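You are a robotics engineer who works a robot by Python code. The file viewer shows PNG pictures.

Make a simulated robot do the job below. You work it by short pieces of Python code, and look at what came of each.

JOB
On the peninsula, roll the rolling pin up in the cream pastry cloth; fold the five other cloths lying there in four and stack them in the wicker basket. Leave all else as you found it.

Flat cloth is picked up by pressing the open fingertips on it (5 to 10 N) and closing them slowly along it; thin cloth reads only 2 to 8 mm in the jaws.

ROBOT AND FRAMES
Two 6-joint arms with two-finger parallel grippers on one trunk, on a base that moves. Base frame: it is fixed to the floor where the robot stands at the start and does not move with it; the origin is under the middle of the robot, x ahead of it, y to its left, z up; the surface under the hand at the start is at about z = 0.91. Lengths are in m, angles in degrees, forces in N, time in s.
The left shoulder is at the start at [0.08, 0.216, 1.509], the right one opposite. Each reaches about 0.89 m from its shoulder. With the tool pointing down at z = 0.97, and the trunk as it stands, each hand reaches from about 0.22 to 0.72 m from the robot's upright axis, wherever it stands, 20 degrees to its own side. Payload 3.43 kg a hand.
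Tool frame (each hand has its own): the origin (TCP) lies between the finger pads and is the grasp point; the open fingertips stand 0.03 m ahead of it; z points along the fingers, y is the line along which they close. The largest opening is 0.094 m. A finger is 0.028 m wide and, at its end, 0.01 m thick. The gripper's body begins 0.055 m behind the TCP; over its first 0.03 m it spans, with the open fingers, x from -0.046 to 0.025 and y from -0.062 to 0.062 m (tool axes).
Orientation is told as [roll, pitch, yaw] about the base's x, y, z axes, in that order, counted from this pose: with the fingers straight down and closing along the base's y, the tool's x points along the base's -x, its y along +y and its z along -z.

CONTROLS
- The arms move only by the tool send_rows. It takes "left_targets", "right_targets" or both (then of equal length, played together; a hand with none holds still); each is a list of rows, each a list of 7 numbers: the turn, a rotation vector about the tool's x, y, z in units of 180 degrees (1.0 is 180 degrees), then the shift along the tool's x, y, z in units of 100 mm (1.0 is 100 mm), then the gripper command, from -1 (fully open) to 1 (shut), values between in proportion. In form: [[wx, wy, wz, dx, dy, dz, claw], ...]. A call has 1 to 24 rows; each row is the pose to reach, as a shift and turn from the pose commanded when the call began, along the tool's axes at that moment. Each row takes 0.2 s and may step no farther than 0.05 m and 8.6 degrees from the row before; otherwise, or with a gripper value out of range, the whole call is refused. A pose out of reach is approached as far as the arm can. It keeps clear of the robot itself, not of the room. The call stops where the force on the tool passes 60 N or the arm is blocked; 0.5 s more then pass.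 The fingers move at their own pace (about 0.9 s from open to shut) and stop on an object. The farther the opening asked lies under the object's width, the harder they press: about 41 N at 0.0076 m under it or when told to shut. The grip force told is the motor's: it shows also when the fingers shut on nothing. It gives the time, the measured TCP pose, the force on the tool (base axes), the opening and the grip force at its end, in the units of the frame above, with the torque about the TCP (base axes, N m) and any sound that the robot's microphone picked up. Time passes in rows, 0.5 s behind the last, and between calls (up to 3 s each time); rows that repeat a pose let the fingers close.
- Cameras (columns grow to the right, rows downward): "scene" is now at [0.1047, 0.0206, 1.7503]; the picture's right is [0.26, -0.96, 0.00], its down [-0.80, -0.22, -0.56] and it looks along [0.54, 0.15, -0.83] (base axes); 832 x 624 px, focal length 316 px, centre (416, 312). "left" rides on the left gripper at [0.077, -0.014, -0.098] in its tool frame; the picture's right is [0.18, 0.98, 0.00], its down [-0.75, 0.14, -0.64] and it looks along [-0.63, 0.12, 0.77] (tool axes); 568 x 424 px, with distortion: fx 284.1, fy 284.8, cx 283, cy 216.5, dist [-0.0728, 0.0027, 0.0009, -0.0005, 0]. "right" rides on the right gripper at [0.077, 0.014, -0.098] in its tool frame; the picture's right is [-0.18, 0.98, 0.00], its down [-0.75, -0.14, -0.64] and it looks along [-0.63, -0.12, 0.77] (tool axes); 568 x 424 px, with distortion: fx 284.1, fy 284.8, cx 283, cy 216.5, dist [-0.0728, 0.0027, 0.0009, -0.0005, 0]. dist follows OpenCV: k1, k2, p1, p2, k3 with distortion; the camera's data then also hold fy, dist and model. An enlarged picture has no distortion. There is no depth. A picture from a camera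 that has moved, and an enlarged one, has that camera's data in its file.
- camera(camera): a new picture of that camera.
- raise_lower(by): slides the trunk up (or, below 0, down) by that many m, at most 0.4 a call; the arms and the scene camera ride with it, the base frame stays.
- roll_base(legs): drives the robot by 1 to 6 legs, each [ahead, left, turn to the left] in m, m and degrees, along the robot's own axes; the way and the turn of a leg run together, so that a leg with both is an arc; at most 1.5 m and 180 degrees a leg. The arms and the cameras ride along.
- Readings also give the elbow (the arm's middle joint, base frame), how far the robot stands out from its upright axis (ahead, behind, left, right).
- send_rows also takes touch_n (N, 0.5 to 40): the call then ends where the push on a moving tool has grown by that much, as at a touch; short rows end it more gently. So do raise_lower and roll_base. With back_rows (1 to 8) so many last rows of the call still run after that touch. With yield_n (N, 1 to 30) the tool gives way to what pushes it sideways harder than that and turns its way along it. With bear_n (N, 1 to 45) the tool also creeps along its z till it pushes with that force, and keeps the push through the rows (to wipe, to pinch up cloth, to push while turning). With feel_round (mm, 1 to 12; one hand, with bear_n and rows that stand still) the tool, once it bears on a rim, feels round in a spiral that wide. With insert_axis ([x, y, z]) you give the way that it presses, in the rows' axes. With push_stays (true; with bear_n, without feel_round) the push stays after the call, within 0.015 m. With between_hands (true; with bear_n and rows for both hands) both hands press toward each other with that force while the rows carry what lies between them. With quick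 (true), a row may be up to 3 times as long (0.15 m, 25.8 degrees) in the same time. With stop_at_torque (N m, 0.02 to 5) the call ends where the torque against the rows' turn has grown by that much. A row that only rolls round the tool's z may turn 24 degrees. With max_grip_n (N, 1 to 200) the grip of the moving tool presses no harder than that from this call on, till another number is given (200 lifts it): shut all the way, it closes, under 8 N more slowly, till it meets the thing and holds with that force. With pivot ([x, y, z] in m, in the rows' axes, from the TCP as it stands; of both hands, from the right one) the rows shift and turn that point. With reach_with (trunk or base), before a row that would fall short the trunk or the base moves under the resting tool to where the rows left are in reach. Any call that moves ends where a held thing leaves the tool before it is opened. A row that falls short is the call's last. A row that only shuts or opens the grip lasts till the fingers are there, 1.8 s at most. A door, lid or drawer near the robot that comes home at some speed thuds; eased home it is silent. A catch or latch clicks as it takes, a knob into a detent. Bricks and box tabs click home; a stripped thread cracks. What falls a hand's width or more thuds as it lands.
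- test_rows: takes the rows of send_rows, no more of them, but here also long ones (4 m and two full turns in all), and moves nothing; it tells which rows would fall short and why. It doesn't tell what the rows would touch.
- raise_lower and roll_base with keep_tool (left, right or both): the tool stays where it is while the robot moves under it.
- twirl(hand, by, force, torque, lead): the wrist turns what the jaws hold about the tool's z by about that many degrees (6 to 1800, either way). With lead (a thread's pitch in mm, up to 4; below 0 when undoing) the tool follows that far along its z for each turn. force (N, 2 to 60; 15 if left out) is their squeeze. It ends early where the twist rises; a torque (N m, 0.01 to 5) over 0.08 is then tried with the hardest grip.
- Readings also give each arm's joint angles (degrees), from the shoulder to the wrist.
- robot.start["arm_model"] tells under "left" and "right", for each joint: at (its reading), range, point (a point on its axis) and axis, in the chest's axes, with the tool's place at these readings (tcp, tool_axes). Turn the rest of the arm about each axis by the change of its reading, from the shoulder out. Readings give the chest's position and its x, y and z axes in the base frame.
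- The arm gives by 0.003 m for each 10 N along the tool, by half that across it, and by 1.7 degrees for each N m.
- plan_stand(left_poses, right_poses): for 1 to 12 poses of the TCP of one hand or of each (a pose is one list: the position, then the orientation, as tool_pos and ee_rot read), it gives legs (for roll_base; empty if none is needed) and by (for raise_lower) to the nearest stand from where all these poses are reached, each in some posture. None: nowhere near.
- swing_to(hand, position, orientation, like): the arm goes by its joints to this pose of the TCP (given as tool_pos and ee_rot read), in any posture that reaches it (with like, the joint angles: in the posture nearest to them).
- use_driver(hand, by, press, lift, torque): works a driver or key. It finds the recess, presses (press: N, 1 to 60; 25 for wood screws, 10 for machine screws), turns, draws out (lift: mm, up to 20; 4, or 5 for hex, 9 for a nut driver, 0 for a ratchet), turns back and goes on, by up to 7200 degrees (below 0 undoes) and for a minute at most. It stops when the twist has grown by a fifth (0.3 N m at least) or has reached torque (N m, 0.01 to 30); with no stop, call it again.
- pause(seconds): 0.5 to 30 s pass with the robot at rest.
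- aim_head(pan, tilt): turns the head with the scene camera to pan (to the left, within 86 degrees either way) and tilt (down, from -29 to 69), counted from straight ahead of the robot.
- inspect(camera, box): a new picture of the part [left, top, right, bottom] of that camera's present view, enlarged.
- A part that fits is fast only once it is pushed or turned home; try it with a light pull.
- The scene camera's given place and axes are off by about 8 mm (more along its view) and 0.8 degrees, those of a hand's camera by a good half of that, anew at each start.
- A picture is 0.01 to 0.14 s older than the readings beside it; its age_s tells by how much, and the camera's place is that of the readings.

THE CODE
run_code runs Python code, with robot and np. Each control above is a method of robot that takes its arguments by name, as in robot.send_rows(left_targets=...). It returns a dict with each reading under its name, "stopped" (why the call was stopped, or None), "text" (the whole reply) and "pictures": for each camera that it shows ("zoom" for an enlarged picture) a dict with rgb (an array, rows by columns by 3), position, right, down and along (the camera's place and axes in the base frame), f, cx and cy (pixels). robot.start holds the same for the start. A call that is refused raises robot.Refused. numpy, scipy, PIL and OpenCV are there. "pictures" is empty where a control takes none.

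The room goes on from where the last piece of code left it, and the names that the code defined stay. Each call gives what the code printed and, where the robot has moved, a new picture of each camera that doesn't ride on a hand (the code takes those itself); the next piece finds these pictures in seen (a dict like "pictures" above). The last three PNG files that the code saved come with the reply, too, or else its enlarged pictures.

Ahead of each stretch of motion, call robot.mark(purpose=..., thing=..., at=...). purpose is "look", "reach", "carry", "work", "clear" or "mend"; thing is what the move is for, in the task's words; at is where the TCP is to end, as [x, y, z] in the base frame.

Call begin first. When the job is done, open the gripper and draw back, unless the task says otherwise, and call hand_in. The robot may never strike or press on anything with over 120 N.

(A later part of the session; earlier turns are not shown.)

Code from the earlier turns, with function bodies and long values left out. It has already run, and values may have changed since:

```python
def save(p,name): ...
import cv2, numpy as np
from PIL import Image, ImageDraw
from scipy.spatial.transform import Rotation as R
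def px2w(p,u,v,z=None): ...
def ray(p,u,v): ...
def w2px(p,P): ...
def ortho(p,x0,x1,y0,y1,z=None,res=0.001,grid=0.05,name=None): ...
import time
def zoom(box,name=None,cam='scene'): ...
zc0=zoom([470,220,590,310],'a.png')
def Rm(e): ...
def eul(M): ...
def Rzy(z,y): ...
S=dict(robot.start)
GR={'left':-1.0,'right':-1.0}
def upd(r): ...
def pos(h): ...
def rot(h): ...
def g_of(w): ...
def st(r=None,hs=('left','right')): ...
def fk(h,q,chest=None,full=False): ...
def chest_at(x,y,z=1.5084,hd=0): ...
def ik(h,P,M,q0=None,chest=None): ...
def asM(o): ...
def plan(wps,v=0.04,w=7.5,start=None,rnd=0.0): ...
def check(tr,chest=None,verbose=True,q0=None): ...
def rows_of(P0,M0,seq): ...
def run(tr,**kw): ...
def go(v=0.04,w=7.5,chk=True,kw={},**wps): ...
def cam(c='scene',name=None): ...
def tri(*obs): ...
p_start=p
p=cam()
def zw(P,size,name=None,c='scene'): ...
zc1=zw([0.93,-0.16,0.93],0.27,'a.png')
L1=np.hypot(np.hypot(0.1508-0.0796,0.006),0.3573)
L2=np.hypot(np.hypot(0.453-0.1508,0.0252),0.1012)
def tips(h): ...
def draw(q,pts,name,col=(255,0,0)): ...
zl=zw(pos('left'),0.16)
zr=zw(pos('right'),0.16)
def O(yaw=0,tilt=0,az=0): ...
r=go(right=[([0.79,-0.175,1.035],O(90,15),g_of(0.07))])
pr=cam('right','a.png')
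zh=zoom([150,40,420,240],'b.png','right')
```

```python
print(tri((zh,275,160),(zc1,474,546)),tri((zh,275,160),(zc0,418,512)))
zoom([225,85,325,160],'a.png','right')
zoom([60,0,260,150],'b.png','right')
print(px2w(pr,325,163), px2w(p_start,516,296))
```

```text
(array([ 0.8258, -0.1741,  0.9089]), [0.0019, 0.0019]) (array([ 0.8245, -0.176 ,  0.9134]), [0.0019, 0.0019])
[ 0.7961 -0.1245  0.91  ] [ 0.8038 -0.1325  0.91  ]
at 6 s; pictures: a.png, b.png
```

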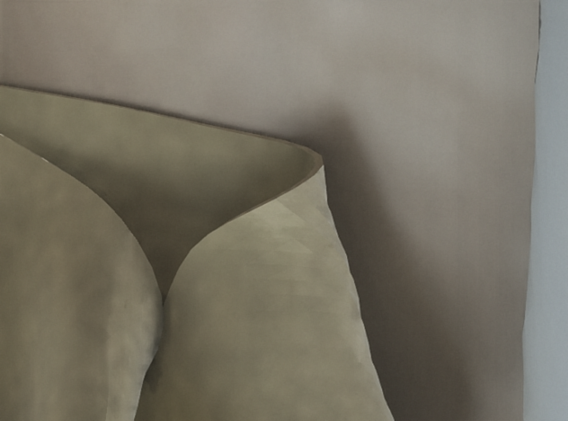

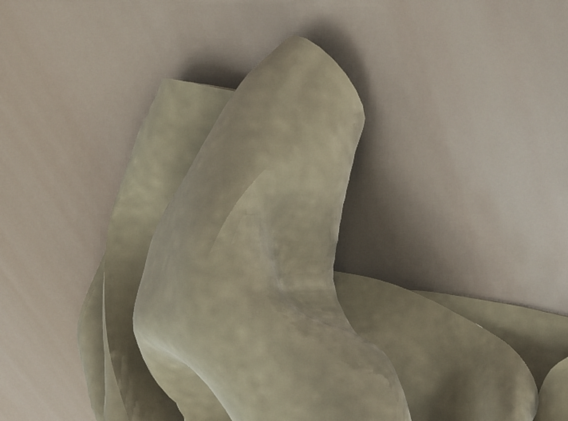

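```python
robot.mark(purpose='reach',thing='cream pastry cloth',at=[0.828,-0.160,0.946])
r=go(right=[([0.82,-0.160,0.995],O(90,10),g_of(0.04)),([0.828,-0.160,0.946],O(90,10),None)],v=[0.035,0.02]); st(r,['right'])
cam('right','a.png')
def grip(**kw):
    extra=kw.pop('kw',{}); n=kw.pop('n',1)
    a={}
    for h,g in kw.items():
        a[h+'_targets']=[[0,0,0,0,0,0,float(GR[h]+(g-GR[h])*(i+1)/n)] for i in range(n)]; GR[h]=g
    return upd(robot.send_rows(**a,**extra))
r=grip(right=1.0,n=3); st(r,['right'])
cam('right','b.png');
```

```text
r [ 0.8275 -0.1603  0.9463] [-9.9  0.  89.8] F [0.6, -0.1, -0.6] gap 0.04 gf 0.0 q [-5.9, 34.8, 0.0, 46.8, -1.1, -71.7, -83.7]
t 7.7 base [0.1654, -0.0007, -0.1] chest [0.17, 0.0001, 1.5084]
  > right joints allow a turn about the tool's z of: [250.0, -80.0]
r [ 0.8271 -0.1606  0.9466] [-9.9  0.  89.8] F [1.2, 0.9, -0.1] gap 0.0023 gf 40.8 q [-5.9, 34.6, 0.0, 47.0, -1.1, -71.8, -83.8]
t 14.6 base [0.1653, -0.0007, -0.1] chest [0.1697, 0.0001, 1.5084]
  > left_mean force: [1.97, -0.75, -0.57]
  > right_mean force: [0.86, 0.04, -1.3]
  > right joints allow a turn about the tool's z of: [250.0, -80.0]
at 15 s; pictures: scene, a.png, b.png
```

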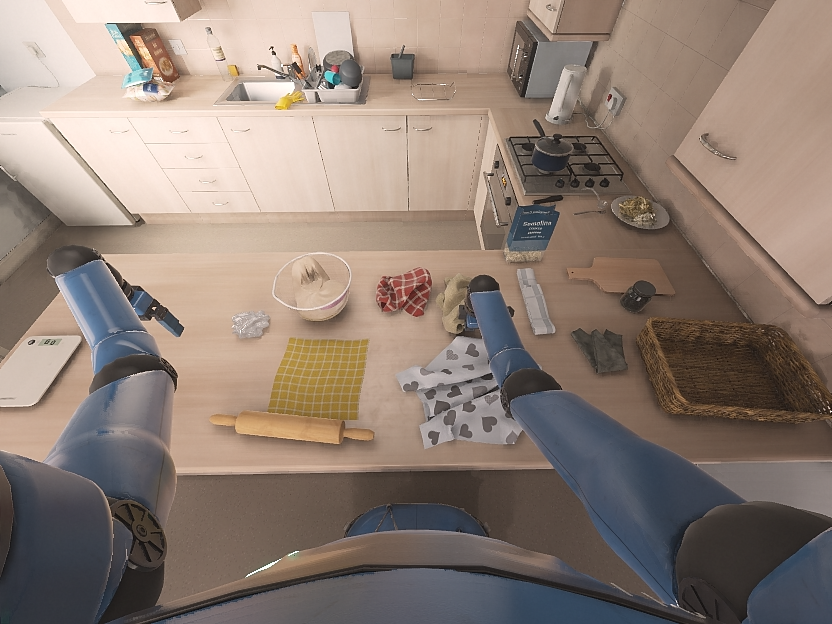

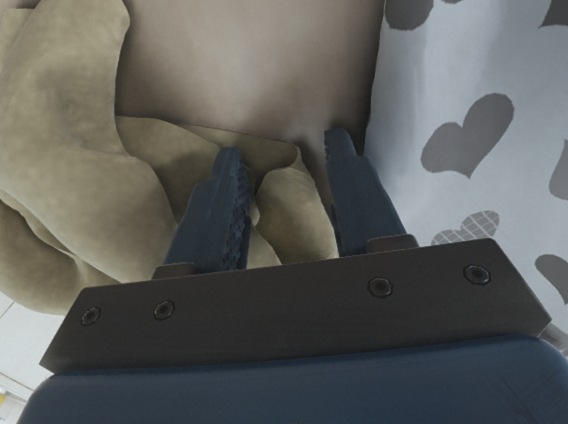

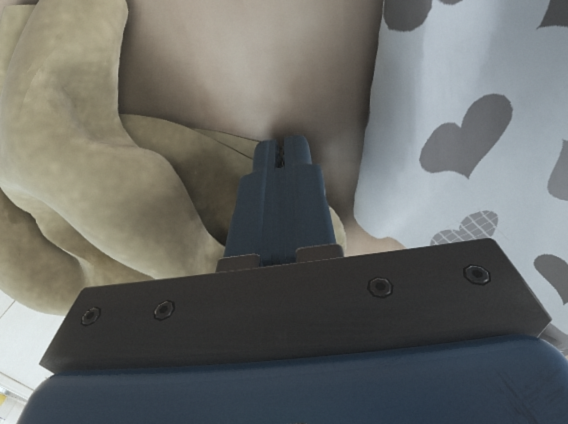

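```python
robot.mark(purpose='carry',thing='cream pastry cloth',at=[0.80,-0.10,1.48])
t0=time.time()
r=go(right=[([0.85,-0.16,1.06],O(90,25),None),([0.87,-0.16,1.25],O(90,55),None),([0.86,-0.14,1.40],O(90,75),None),([0.80,-0.08,1.48],O(90,85),None)],v=0.035); st(r,['right'])
print(time.time()-t0)
p=cam(); zw([0.8,-0.08,1.25],0.6,'a.png'); cam('right','b.png');
```

```text
r [ 0.8002 -0.0795  1.4796] [-84.8   0.   89.8] F [-0.2, -3.4, -0.5] gap 0.0022 gf 41.1 q [-21.6, 31.2, 0.0, 126.9, -22.4, -74.8, -81.8]
t 19.1 base [0.1653, -0.0007, -0.1] chest [0.17, 0.0, 1.5084]
  > right joints allow a turn about the tool's z of: [250.0, -90.0]
10.08968997001648
at 22 s; pictures: scene, a.png, b.png
```

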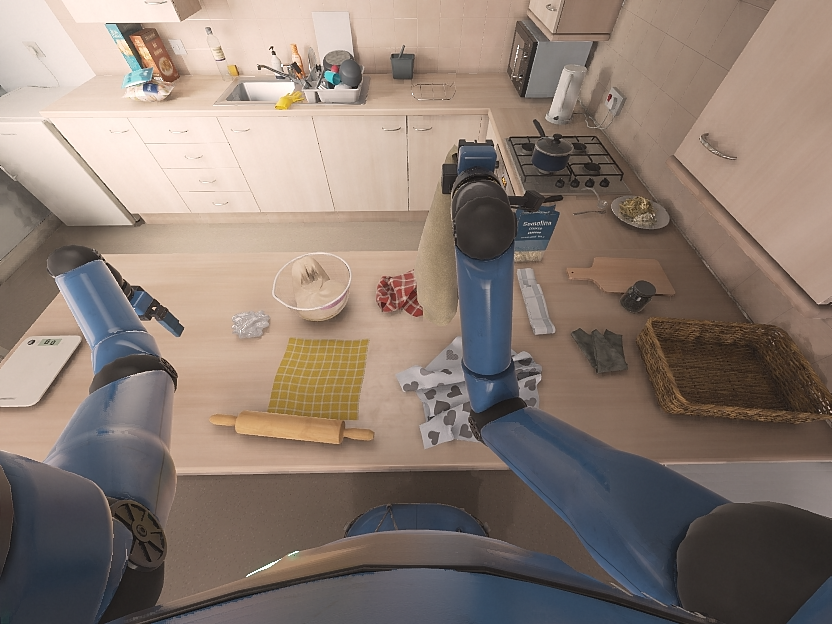

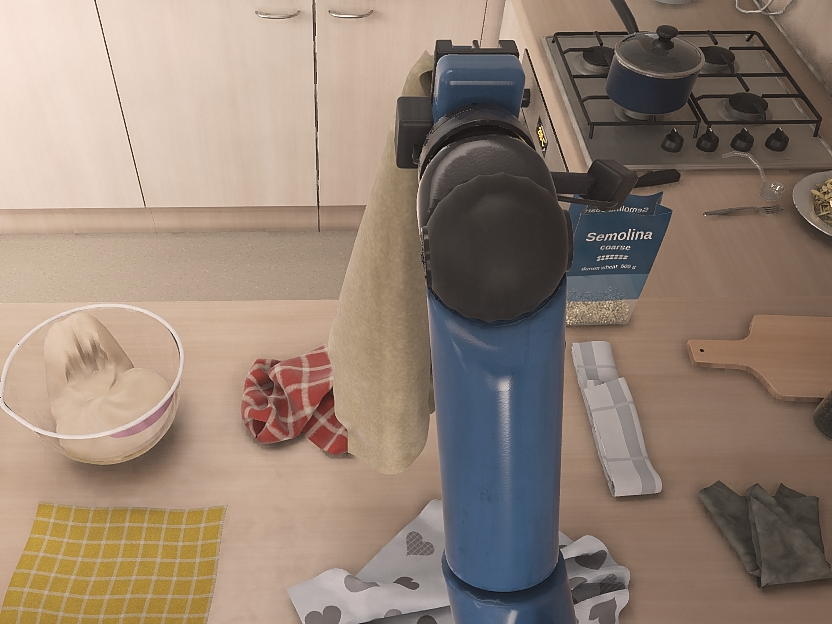

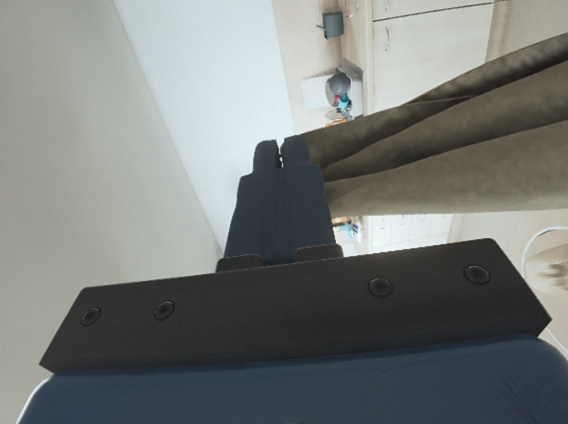

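```python
def H(az,roll=0,down=0):
    """fingers point along azimuth az, dipped by down; roll 0: closing level, camera below; roll +90: camera to the hand's right"""
    return R.from_euler('z',az,degrees=True).as_matrix()@O(roll,90-down)
robot.mark(purpose='carry',thing='cream pastry cloth',at=[0.68,0.72,1.50])
tr=plan(dict(right=[([0.68,0.0,1.50],H(55,90,5),None)],left=[([0.56,0.22,1.13],H(-55,0,15),g_of(0.08))]))
print(check(tr))
```

```text
check right 13 rows err 0.0000 jump 5 elbow z 1.21 end q [ -9.  30.   0. 138.  46. -87. -99.] 
check left 13 rows err 0.0000 jump 15 elbow z 1.14 end q [ 40. -15.   0. 118.  76. -98. -79.] 
True
at 22 s; pictures: none, as the robot has not moved
```

```python
r=run(tr); st(r)
r=upd(robot.roll_base(legs=[[0,0.72,0]])); st(r)
p=cam(); z1=zw([0.68,0.72,1.25],0.55,'a.png'); pl=cam('left','b.png');
```

```text
l [0.5626 0.2282 1.1298] [ -2.5 -74.  -51.9] F [5.0, 0.9, 0.7] gap 0.0799 gf 0.1 q [41.2, -14.5, 0.0, 118.0, 75.6, -99.0, -77.7]
r [ 0.68   -0.0004  1.4993] [-85.    0.1 145.3] F [-2.3, -5.1, -3.9] gap 0.0022 gf 40.8 q [-8.6, 30.4, 0.0, 137.6, 46.7, -86.7, -98.8]
t 28.6 base [0.1654, -0.0007, -0.1] chest [0.1703, 0.0006, 1.5084]
  > left hand out of reach, approached as far as the arm can: row 13 (row 13: the arm would meet the robot's body; short by 0.009 m and 2.0 degrees)
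  > left joints allow a turn about the tool's z of: [90.0, -250.0]
  > right joints allow a turn about the tool's z of: [270.0, -70.0]
l [0.5735 0.9402 1.1302] [ -2.4 -73.9 -53. ] F [3.5, 0.1, 0.2] gap 0.0799 gf 0.0 q [41.2, -14.4, 0.0, 118.0, 75.5, -99.0, -77.6]
r [0.6867 0.7089 1.4994] [-85.1   0.1 144.3] F [-2.6, -2.3, -2.0] gap 0.0022 gf 41.2 q [-8.6, 30.3, 0.0, 137.7, 46.6, -86.7, -98.8]
t 33.7 base [0.1784, 0.7217, -1.1] chest [0.1771, 0.7185, 1.5084]
at 36 s; pictures: scene, a.png, b.png
```

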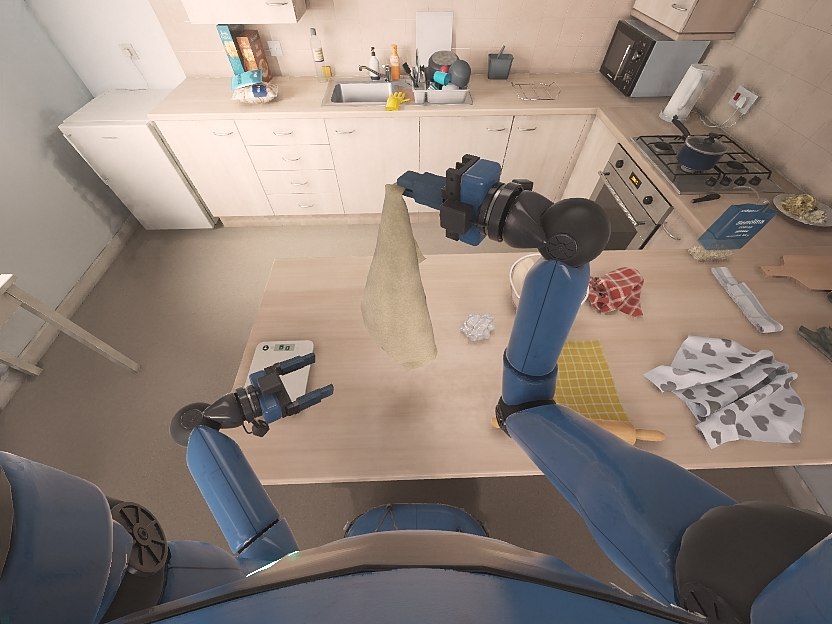

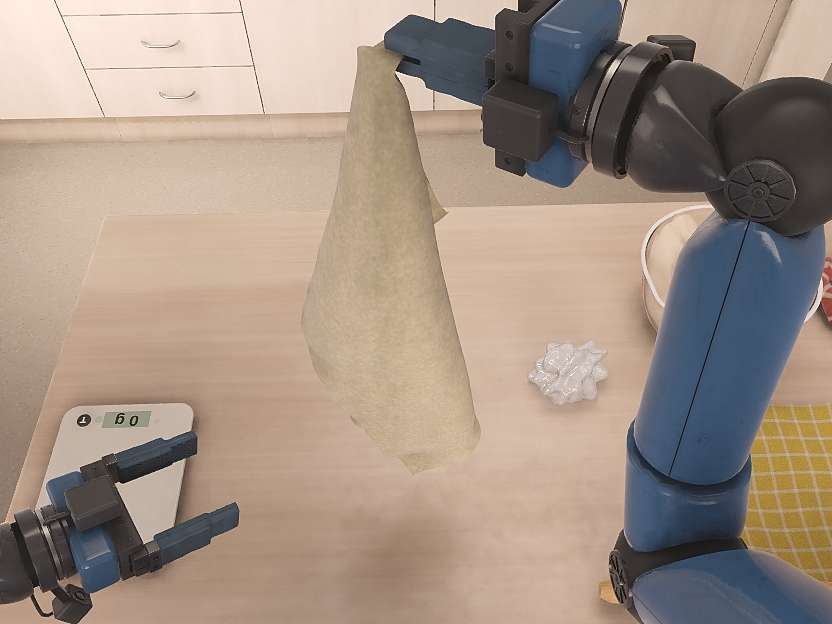

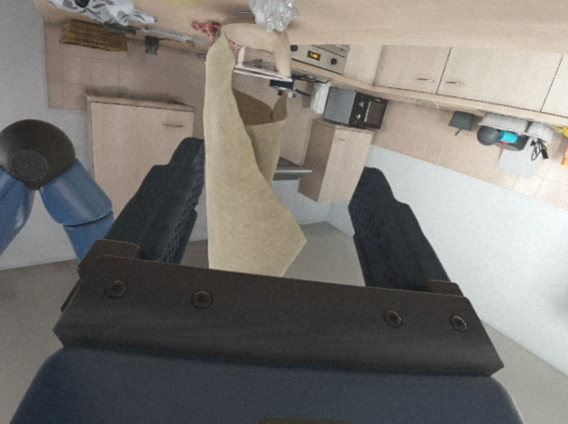

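```python
def flip(q):
    H_,W_=q['rgb'].shape[:2]; d=dict(q); d['rgb']=np.ascontiguousarray(q['rgb'][::-1,::-1]); d['right']=-np.array(q['right']); d['down']=-np.array(q['down']); d['cx']=W_-1-q['cx']; d['cy']=H_-1-q['cy']
    if d.get('dist') is not None: d['dist']=np.array(q['dist'])*[1,1,-1,-1,1]
    return d
def up(q,k=2):
    d=dict(q); d['rgb']=cv2.resize(q['rgb'],None,fx=k,fy=k,interpolation=cv2.INTER_CUBIC); d['f']=q['f']*k; d['fy']=q.get('fy',q['f'])*k; d['cx']=(q['cx']+.5)*k-.5; d['cy']=(q['cy']+.5)*k-.5
    return d
zl=up(flip(zoom([80,0,450,280],None,'left'))); save(zl,'a.png')
z2=zoom([335,240,465,380],'b.png')
```

```text
at 38 s; pictures: a.png, b.png
```

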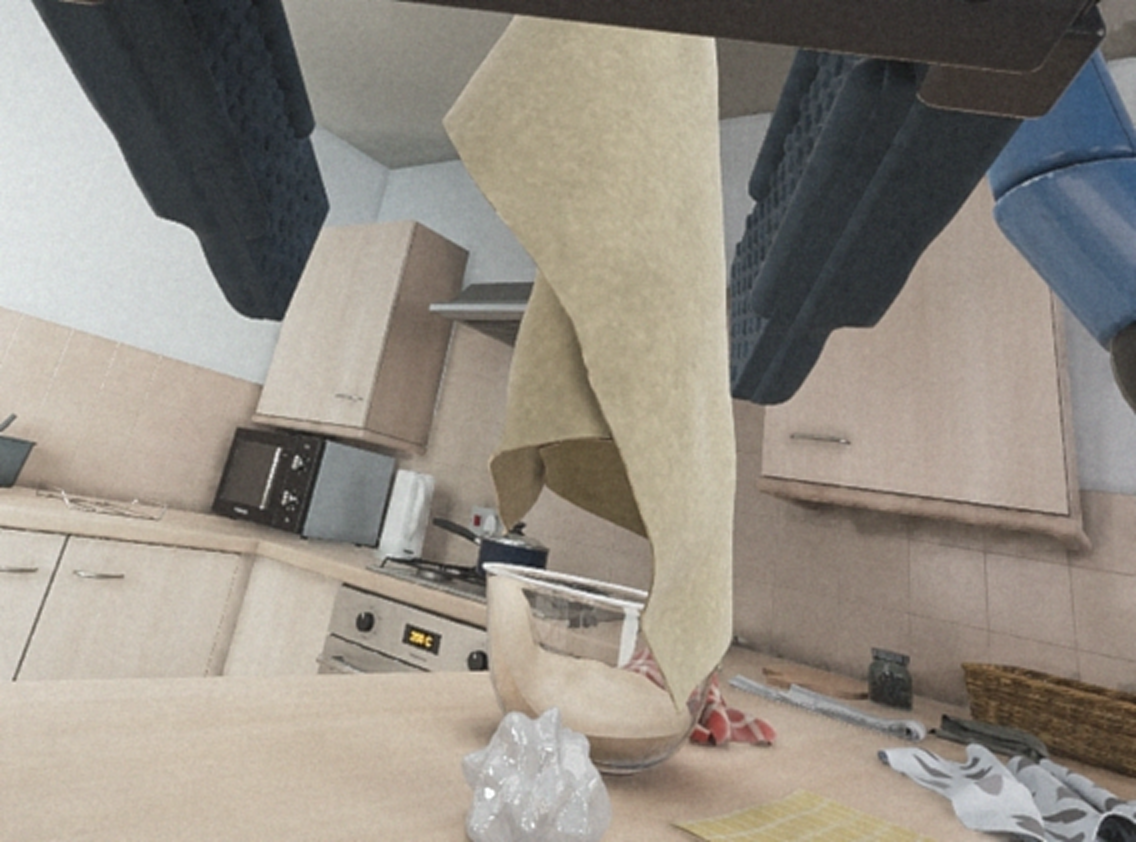

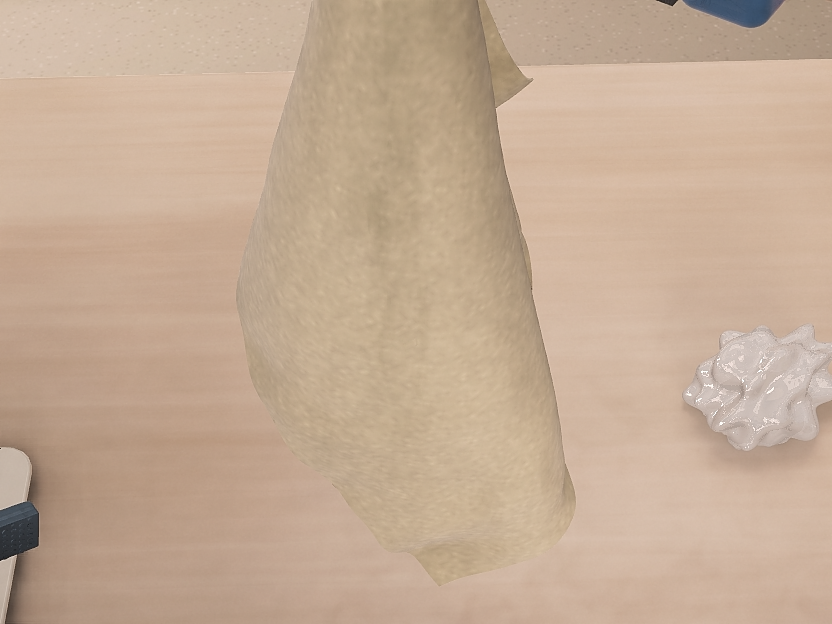

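```python
print('B',tri((zl,680,710),(z2,440,586)))
print('A?',tri((zl,445,122),(z2,237,300)))
def epi(q,u,v,q2,name=None,rng=(0.1,1.0),im=None):
    o,d=ray(q,u,v); ts=np.arange(*rng,0.02); uv=w2px(q2,o+ts[:,None]*d)
    im=q2['rgb'].copy() if im is None else im
    for t,(a,b) in zip(ts,uv):
        if -100<a<3000 and -100<b<3000: cv2.circle(im,(int(a),int(b)),2,(255,0,0),-1)
    if name: Image.fromarray(im).save(name)
    return im
im=epi(zl,445,122,z2); im=epi(zl,508,532,z2,im=im); im=epi(zl,725,655,z2,'a.png',im=im)
pr=cam('right','b.png')
```

```text
B (array([0.6298, 0.7396, 1.037 ]), [0.003, 0.003])
A? (array([0.698 , 0.8381, 1.2155]), [0.0084, 0.0084])
at 38 s; pictures: a.png, b.png
```

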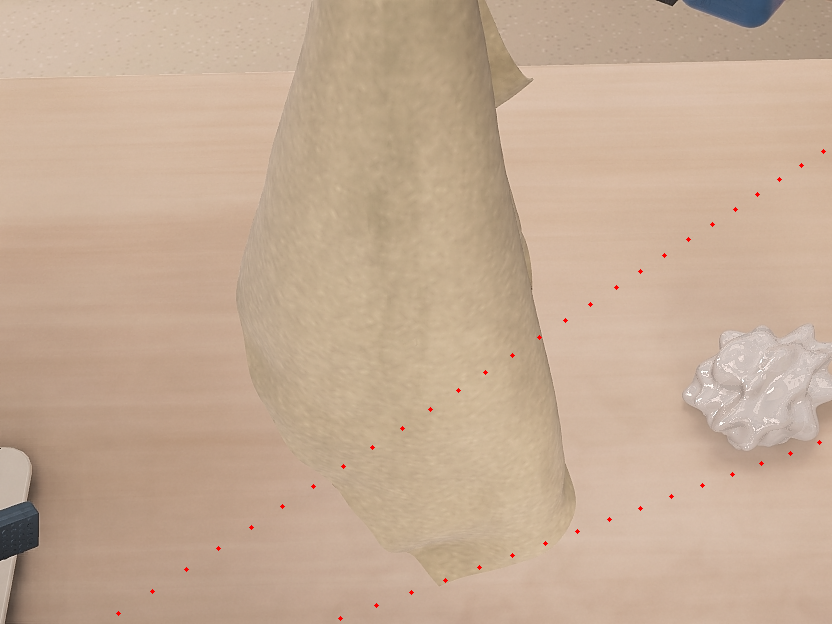

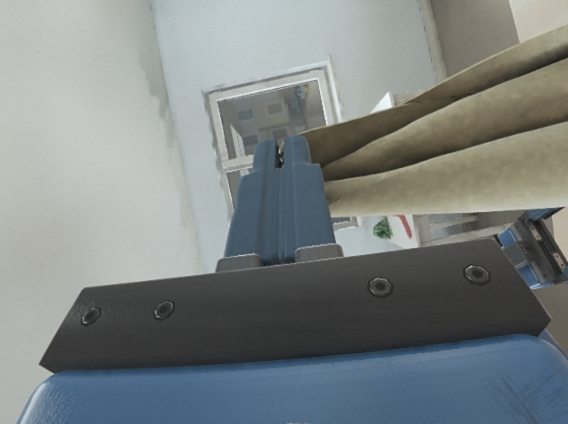

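```python
def ray(p,u,v):
    if p.get('dist') is not None:
        K=np.array([[p['f'],0,p['cx']],[0,p.get('fy',p['f']),p['cy']],[0,0,1]])
        x,y=cv2.undistortPoints(np.array([[[u,v]]],float),K,np.array(p['dist'],float))[0,0]
    else:
        x=(u-p['cx'])/p['f']; y=(v-p['cy'])/p.get('fy',p['f'])
    d=np.array(p['along'])+x*np.array(p['right'])+y*np.array(p['down'])
    return np.array(p['position'],float),d/np.linalg.norm(d)
im=epi(zl,445,122,z2); im=epi(zl,497,210,z2,'a.png',im=im)
z3=zoom([350,285,400,345],'b.png')
print(pos('right')+rot('right')@[0,0,0.03])
for uv in [(237,300),(240,320),(250,375)]: print(tri((zl,445,122),(z2,*uv)))
```

```text
[0.7041 0.7332 1.4968]
(array([0.698 , 0.8381, 1.2155]), [0.0084, 0.0084])
(array([0.692 , 0.8396, 1.2109]), [0.0118, 0.0118])
(array([0.6752, 0.843 , 1.1987]), [0.0214, 0.0214])
at 38 s; pictures: a.png, b.png
```

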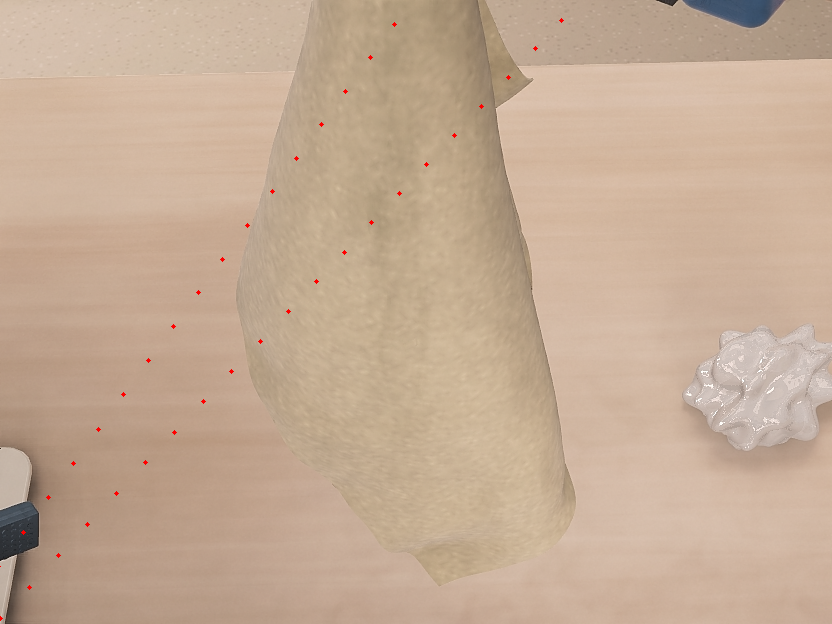

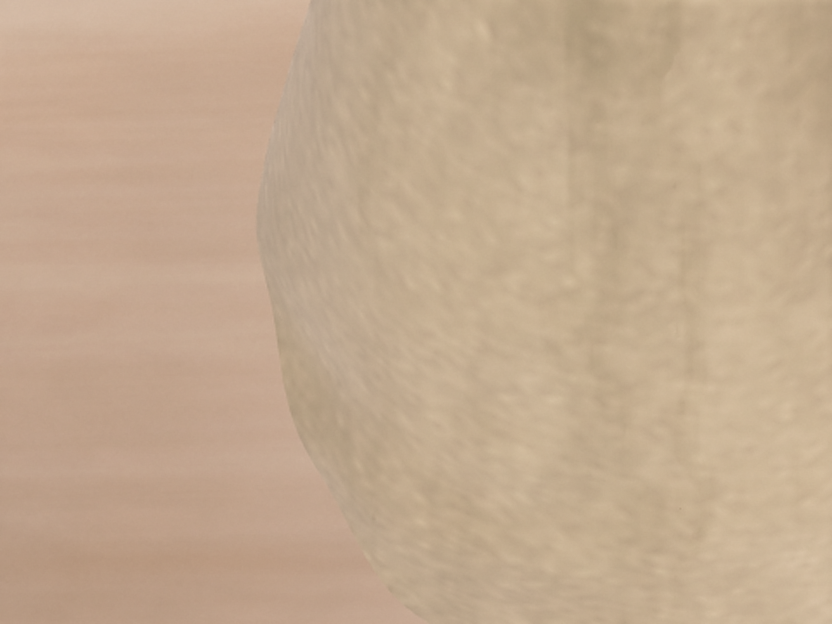

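```python
robot.mark(purpose='reach',thing='cream pastry cloth',at=[0.63,0.755,1.052])
r=go(left=[([0.63,0.835,1.062],H(-85,0,8),g_of(0.06))]); st(r,['left'])
zl2=up(flip(zoom([100,0,440,255],None,'left'))); save(zl2,'a.png')
z2=zoom([335,280,465,400],'b.png')
```

```text
l [0.6308 0.836  1.0617] [ -0.7 -82.2 -84.5] F [4.3, -0.3, 0.8] gap 0.0601 gf 0.0 q [17.6, 2.4, 0.0, 83.8, 81.3, -101.0, -95.4]
t 39.6 base [0.1785, 0.7218, -1.0] chest [0.1787, 0.7198, 1.5084]
  > left joints allow a turn about the tool's z of: [70.0, -260.0]
at 41 s; pictures: scene, a.png, b.png
```

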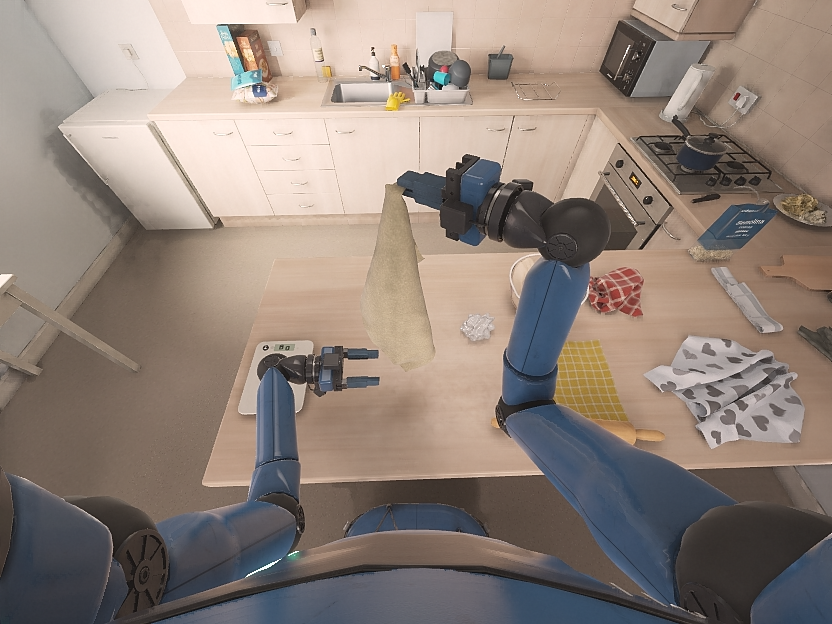

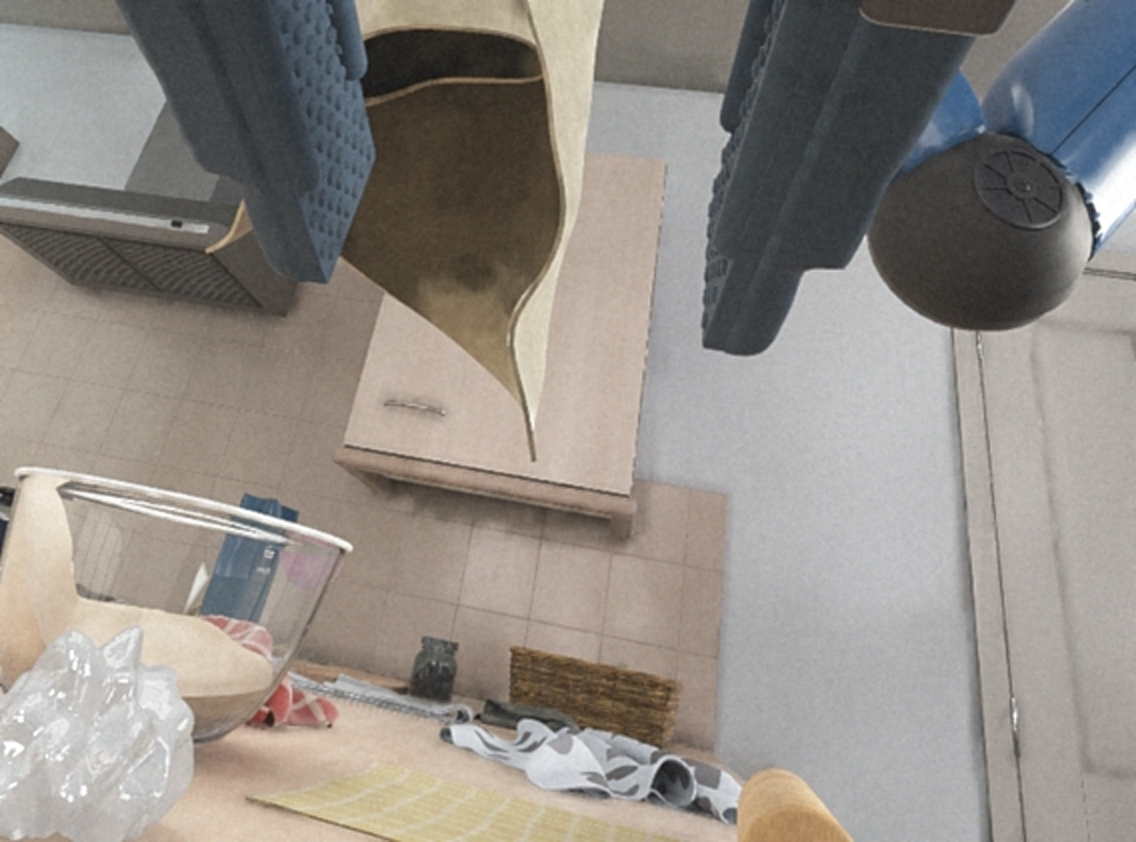

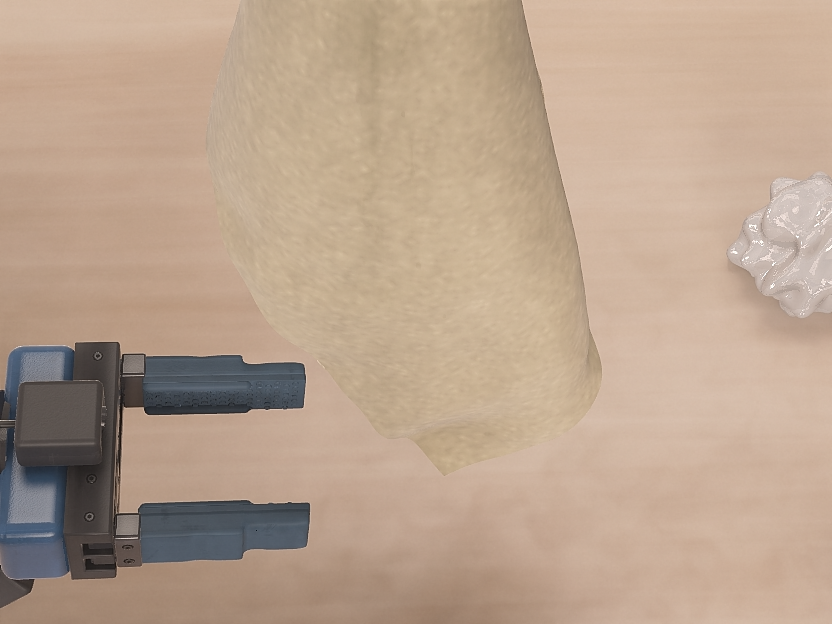

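```python
B,e=tri((zl2,534,461),(z2,444,475)); print(B,e, tri((zl2,534,461),(zl,680,710)))
T=B+[0.002,0.014,0.018]
r=go(left=[(T,H(-85,0,0),None)],v=0.03); 
cam('left','a.png')
r=grip(left=1.0); st(r,['left'])
zw(T,0.2,'b.png');
```

```text
[0.63   0.7391 1.0359] [0.0023, 0.0023] (array([0.6326, 0.7389, 1.0375]), [0.0006, 0.0006])
l [0.6318 0.7532 1.0539] [-69.3 -89.8 -15.5] F [4.0, 0.8, 0.4] gap 0.0056 gf 40.4 q [4.8, 1.7, 0.0, 78.1, 90.2, -88.7, -100.1]
t 43.5 base [0.1784, 0.7218, -1.0] chest [0.1771, 0.7198, 1.5084]
  > left_mean force: [4.25, -0.05, 0.06]
  > right_mean force: [-1.17, -3.9, -2.35]
  > left joints allow a turn about the tool's z of: [70.0, -270.0]
at 45 s; pictures: scene, a.png, b.png
```

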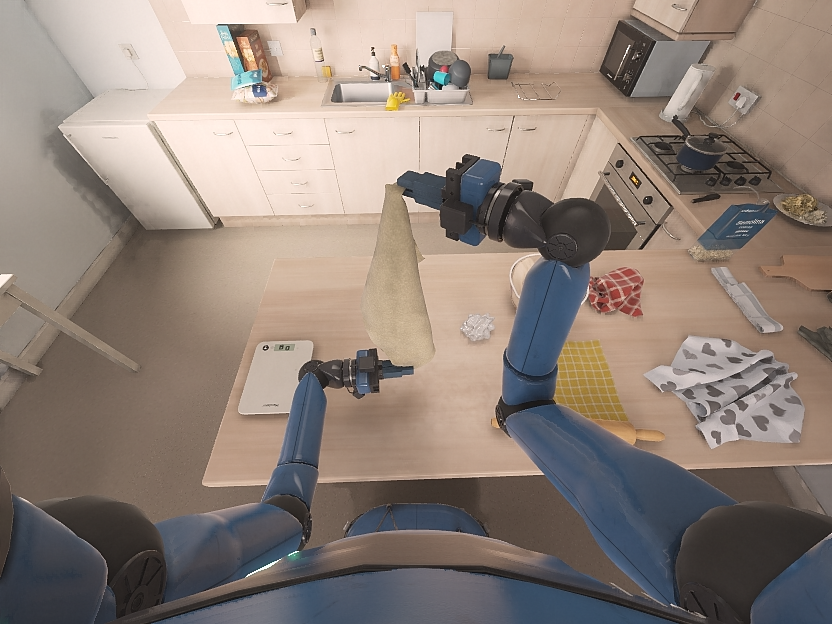

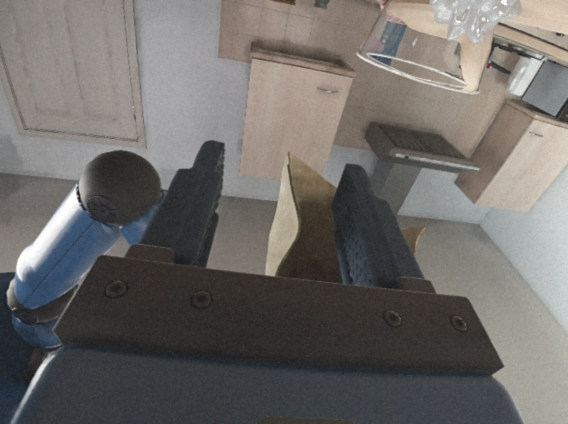

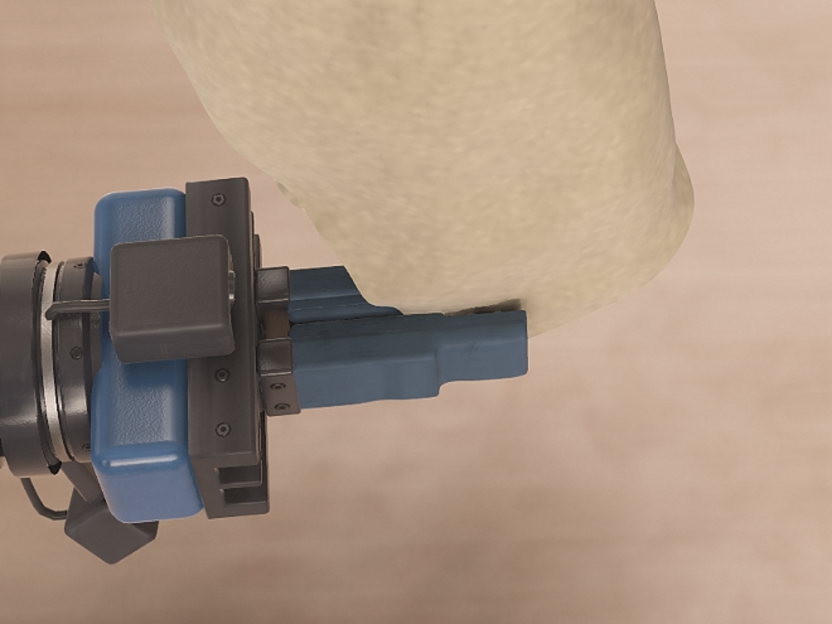

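```python
robot.mark(purpose='work',thing='cream pastry cloth',at=[0.68,0.75,1.54])
tr=plan(dict(left=[([0.66,0.86,1.20],H(-75,-35,5),None),([0.68,0.86,1.38],H(-60,-75,5),None),([0.68,0.84,1.44],H(-58,-85,5),None),([0.68,0.77,1.55],H(-55,-90,0),None)],
             right=[([0.68,0.60,1.42],H(60,70,8),None),([0.66,0.52,1.28],H(65,40,10),None),([0.66,0.50,1.25],H(65,30,10),-0.2),([0.62,0.50,1.17],H(68,0,10),g_of(0.06))]),v=[0.035,0.035,0.015,0.035])
print(check(tr)); print([round(float(np.linalg.norm(a[0]-b[0])),2) for a,b in zip(tr['left'],tr['right'])])
def test(tr):
    a={h+'_targets':rows_of(pos(h),rot(h),tr[h][::max(1,int(np.ceil(len(tr[h])/23)))]+[tr[h][-1]]) for h in tr}
    r=robot.test_rows(**a); print(r['text'][:900]); return r
test(tr);
```

```text
check left 21 rows err 0.0000 jump 6 elbow z 1.15 end q [  2.  36.   0. 140.  56. -88. -93.] 
check right 21 rows err 0.0000 jump 4 elbow z 1.15 end q [  32.   -0.    0.  108.   84. -103.  -74.] 
True
[0.42, 0.39, 0.37, 0.35, 0.34, 0.34, 0.32, 0.31, 0.31, 0.31, 0.33, 0.35, 0.36, 0.37, 0.37, 0.38, 0.39, 0.4, 0.42, 0.44, 0.47]
every row is in reach
at 46 s; pictures: scene
```

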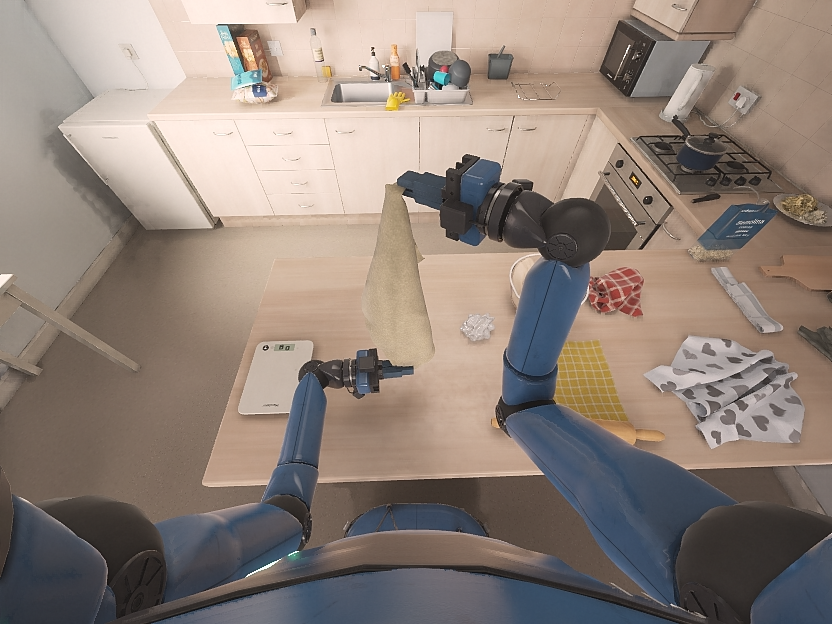

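```python
r=run(tr); st(r)
z1=zw([0.69,0.74,1.28],0.55,'a.png'); zr=up(flip(cam('right'))); save(zr,'b.png')
```

```text
l [0.6773 0.7688 1.5502] [  89.8    0.3 -144.9] F [4.8, -1.2, 0.8] gap 0.0054 gf 39.0 q [1.6, 35.9, 0.0, 140.6, 55.5, -88.2, -93.2]
r [0.62   0.5004 1.17  ] [ -0.8 -79.9  68.8] F [-1.5, -3.5, -3.1] gap 0.0601 gf 0.1 q [32.0, -0.6, 0.0, 108.2, 83.4, -103.4, -74.3]
t 54.8 base [0.1784, 0.7218, -1.0] chest [0.1771, 0.7197, 1.5084]
  > left joints allow a turn about the tool's z of: [70.0, -260.0]
  > right joints allow a turn about the tool's z of: [240.0, -90.0]
at 57 s; pictures: scene, a.png, b.png
```

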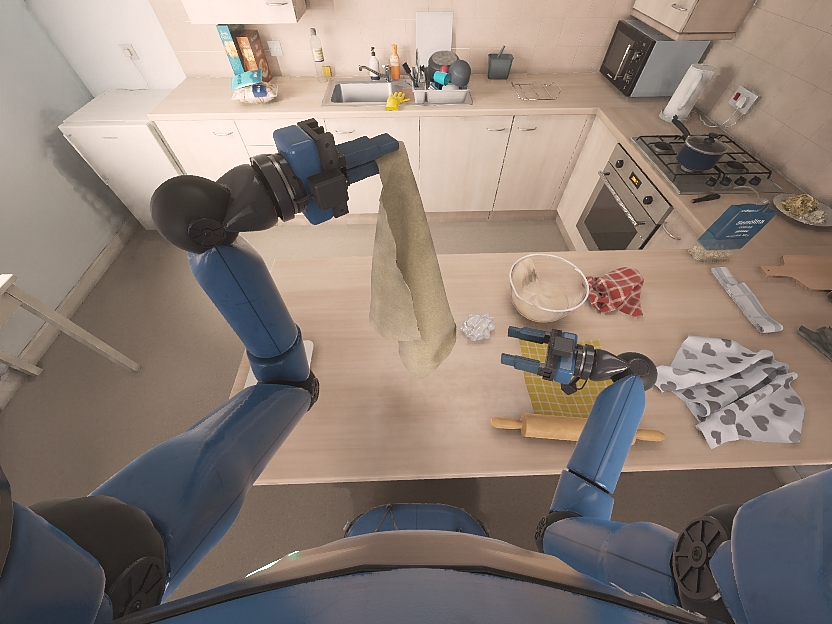

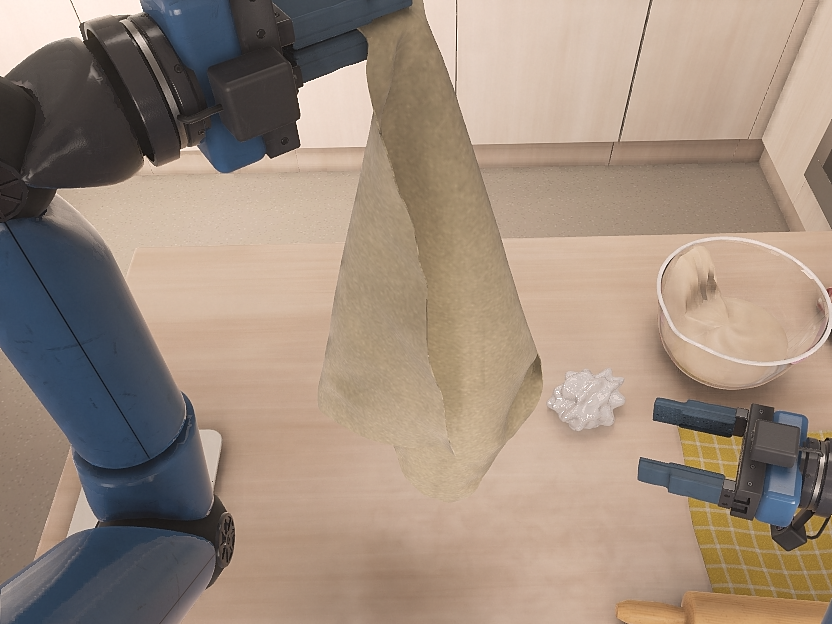

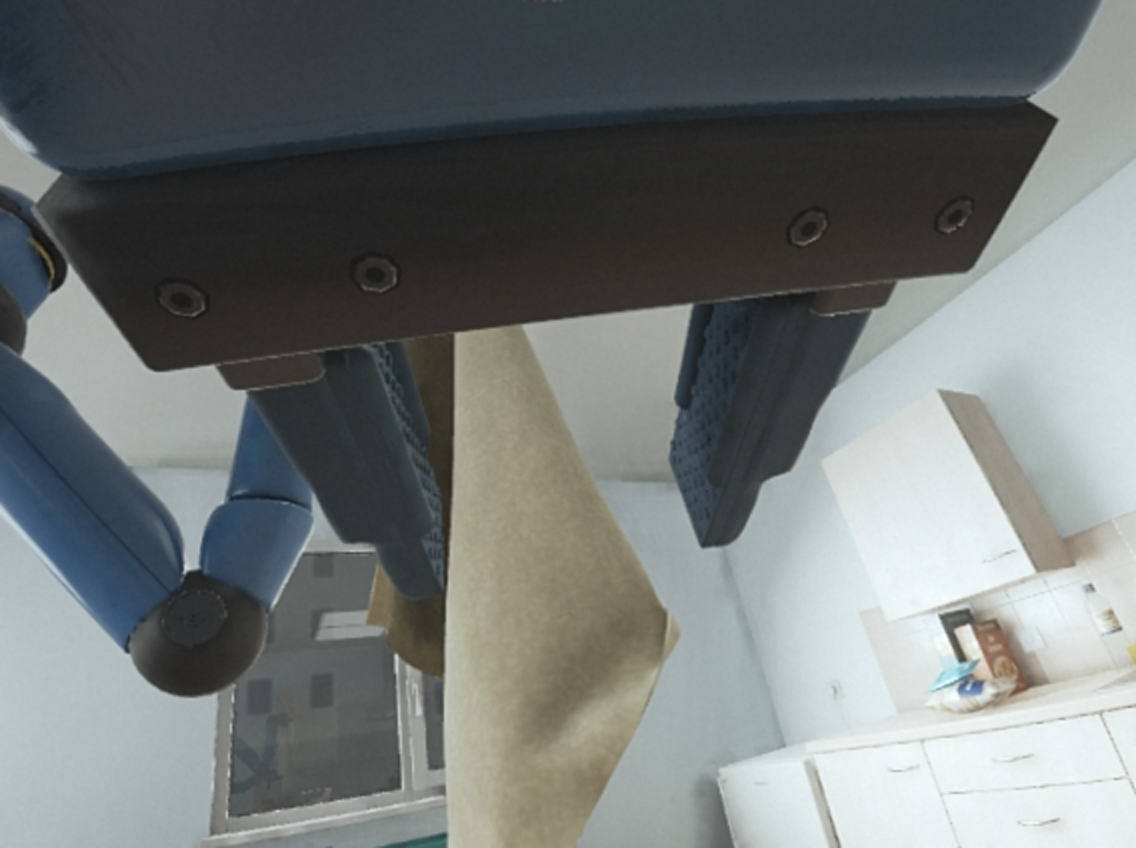

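```python
z2=zoom([365,280,465,385],'a.png')
zr2=up(flip(zoom([270,40,450,175],None,'right'))); save(zr2,'b.png')
print(tri((z1,453,457),(zr,367,623)))
```

```text
(array([0.6029, 0.7091, 1.1752]), [0.0002, 0.0002])
at 61 s; pictures: a.png, b.png
```

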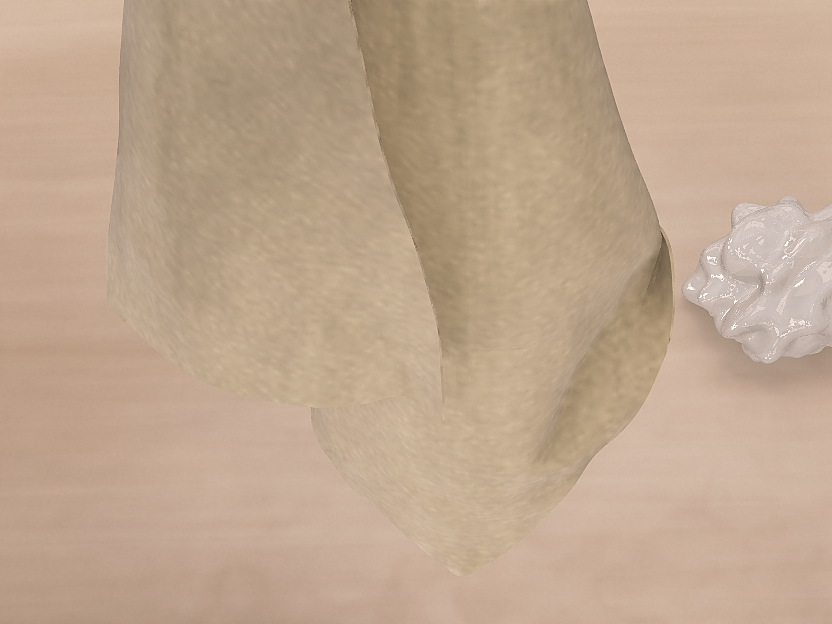

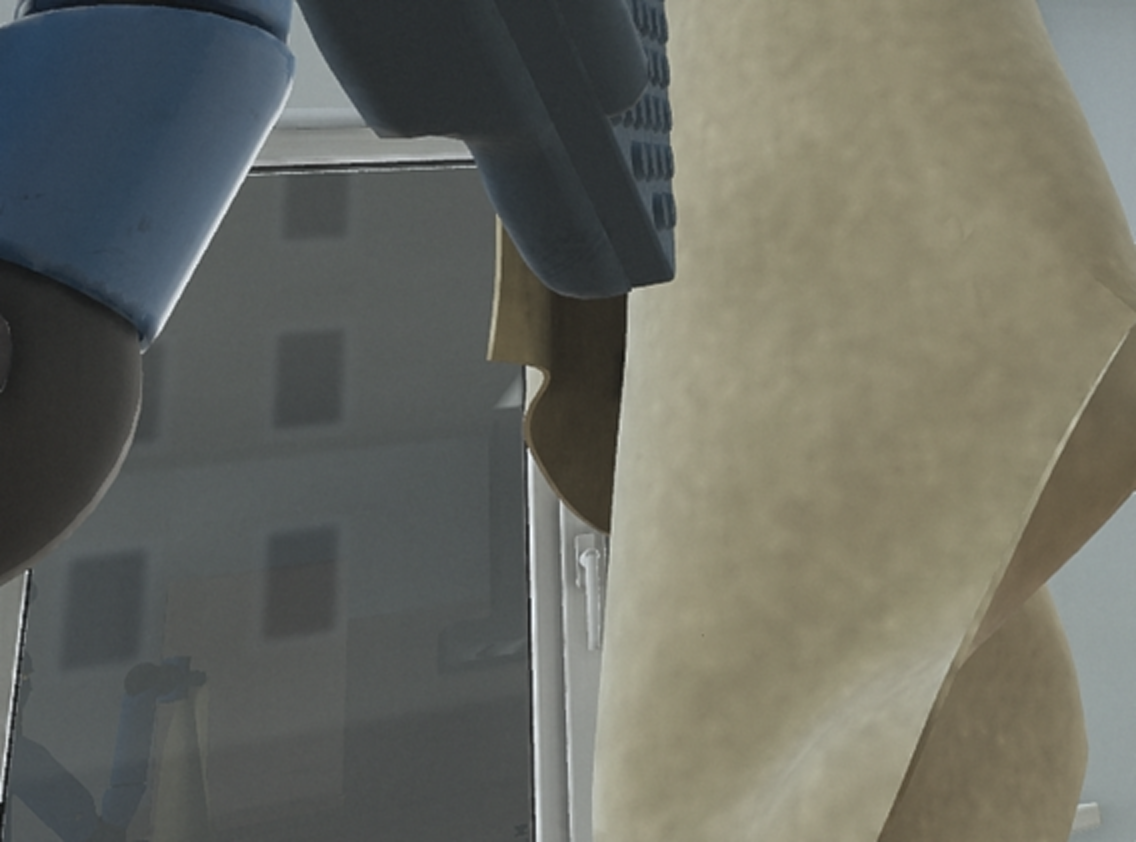

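```python
C,e=tri((z2,443,420),(zr2,489,358)); print(C,e)
robot.mark(purpose='reach',thing='cream pastry cloth',at=list(map(float,C+[0,0,0.016])))
M=H(62,0,0); T=C+[0,0,0.016]-M[:,2]*0.006
r=go(right=[(T-M[:,2]*0.055,M,g_of(0.036))]); st(r,['right'])
zr2=up(flip(zoom([130,20,430,245],None,'right'))); save(zr2,'b.png')
z2=zoom([385,290,485,385],'a.png')
```

```text
[0.6083 0.705  1.176 ] [0.001, 0.001]
r [0.58   0.6502 1.1923] [ 25.4 -90.   36.5] F [-1.5, -2.6, -2.5] gap 0.0356 gf 0.1 q [7.2, -19.2, 0.0, 122.8, 85.1, -70.8, -75.6]
t 63.2 base [0.1784, 0.7217, -1.0] chest [0.177, 0.7199, 1.5084]
  > right joints allow a turn about the tool's z of: [240.0, -90.0]
at 65 s; pictures: scene, b.png, a.png
```

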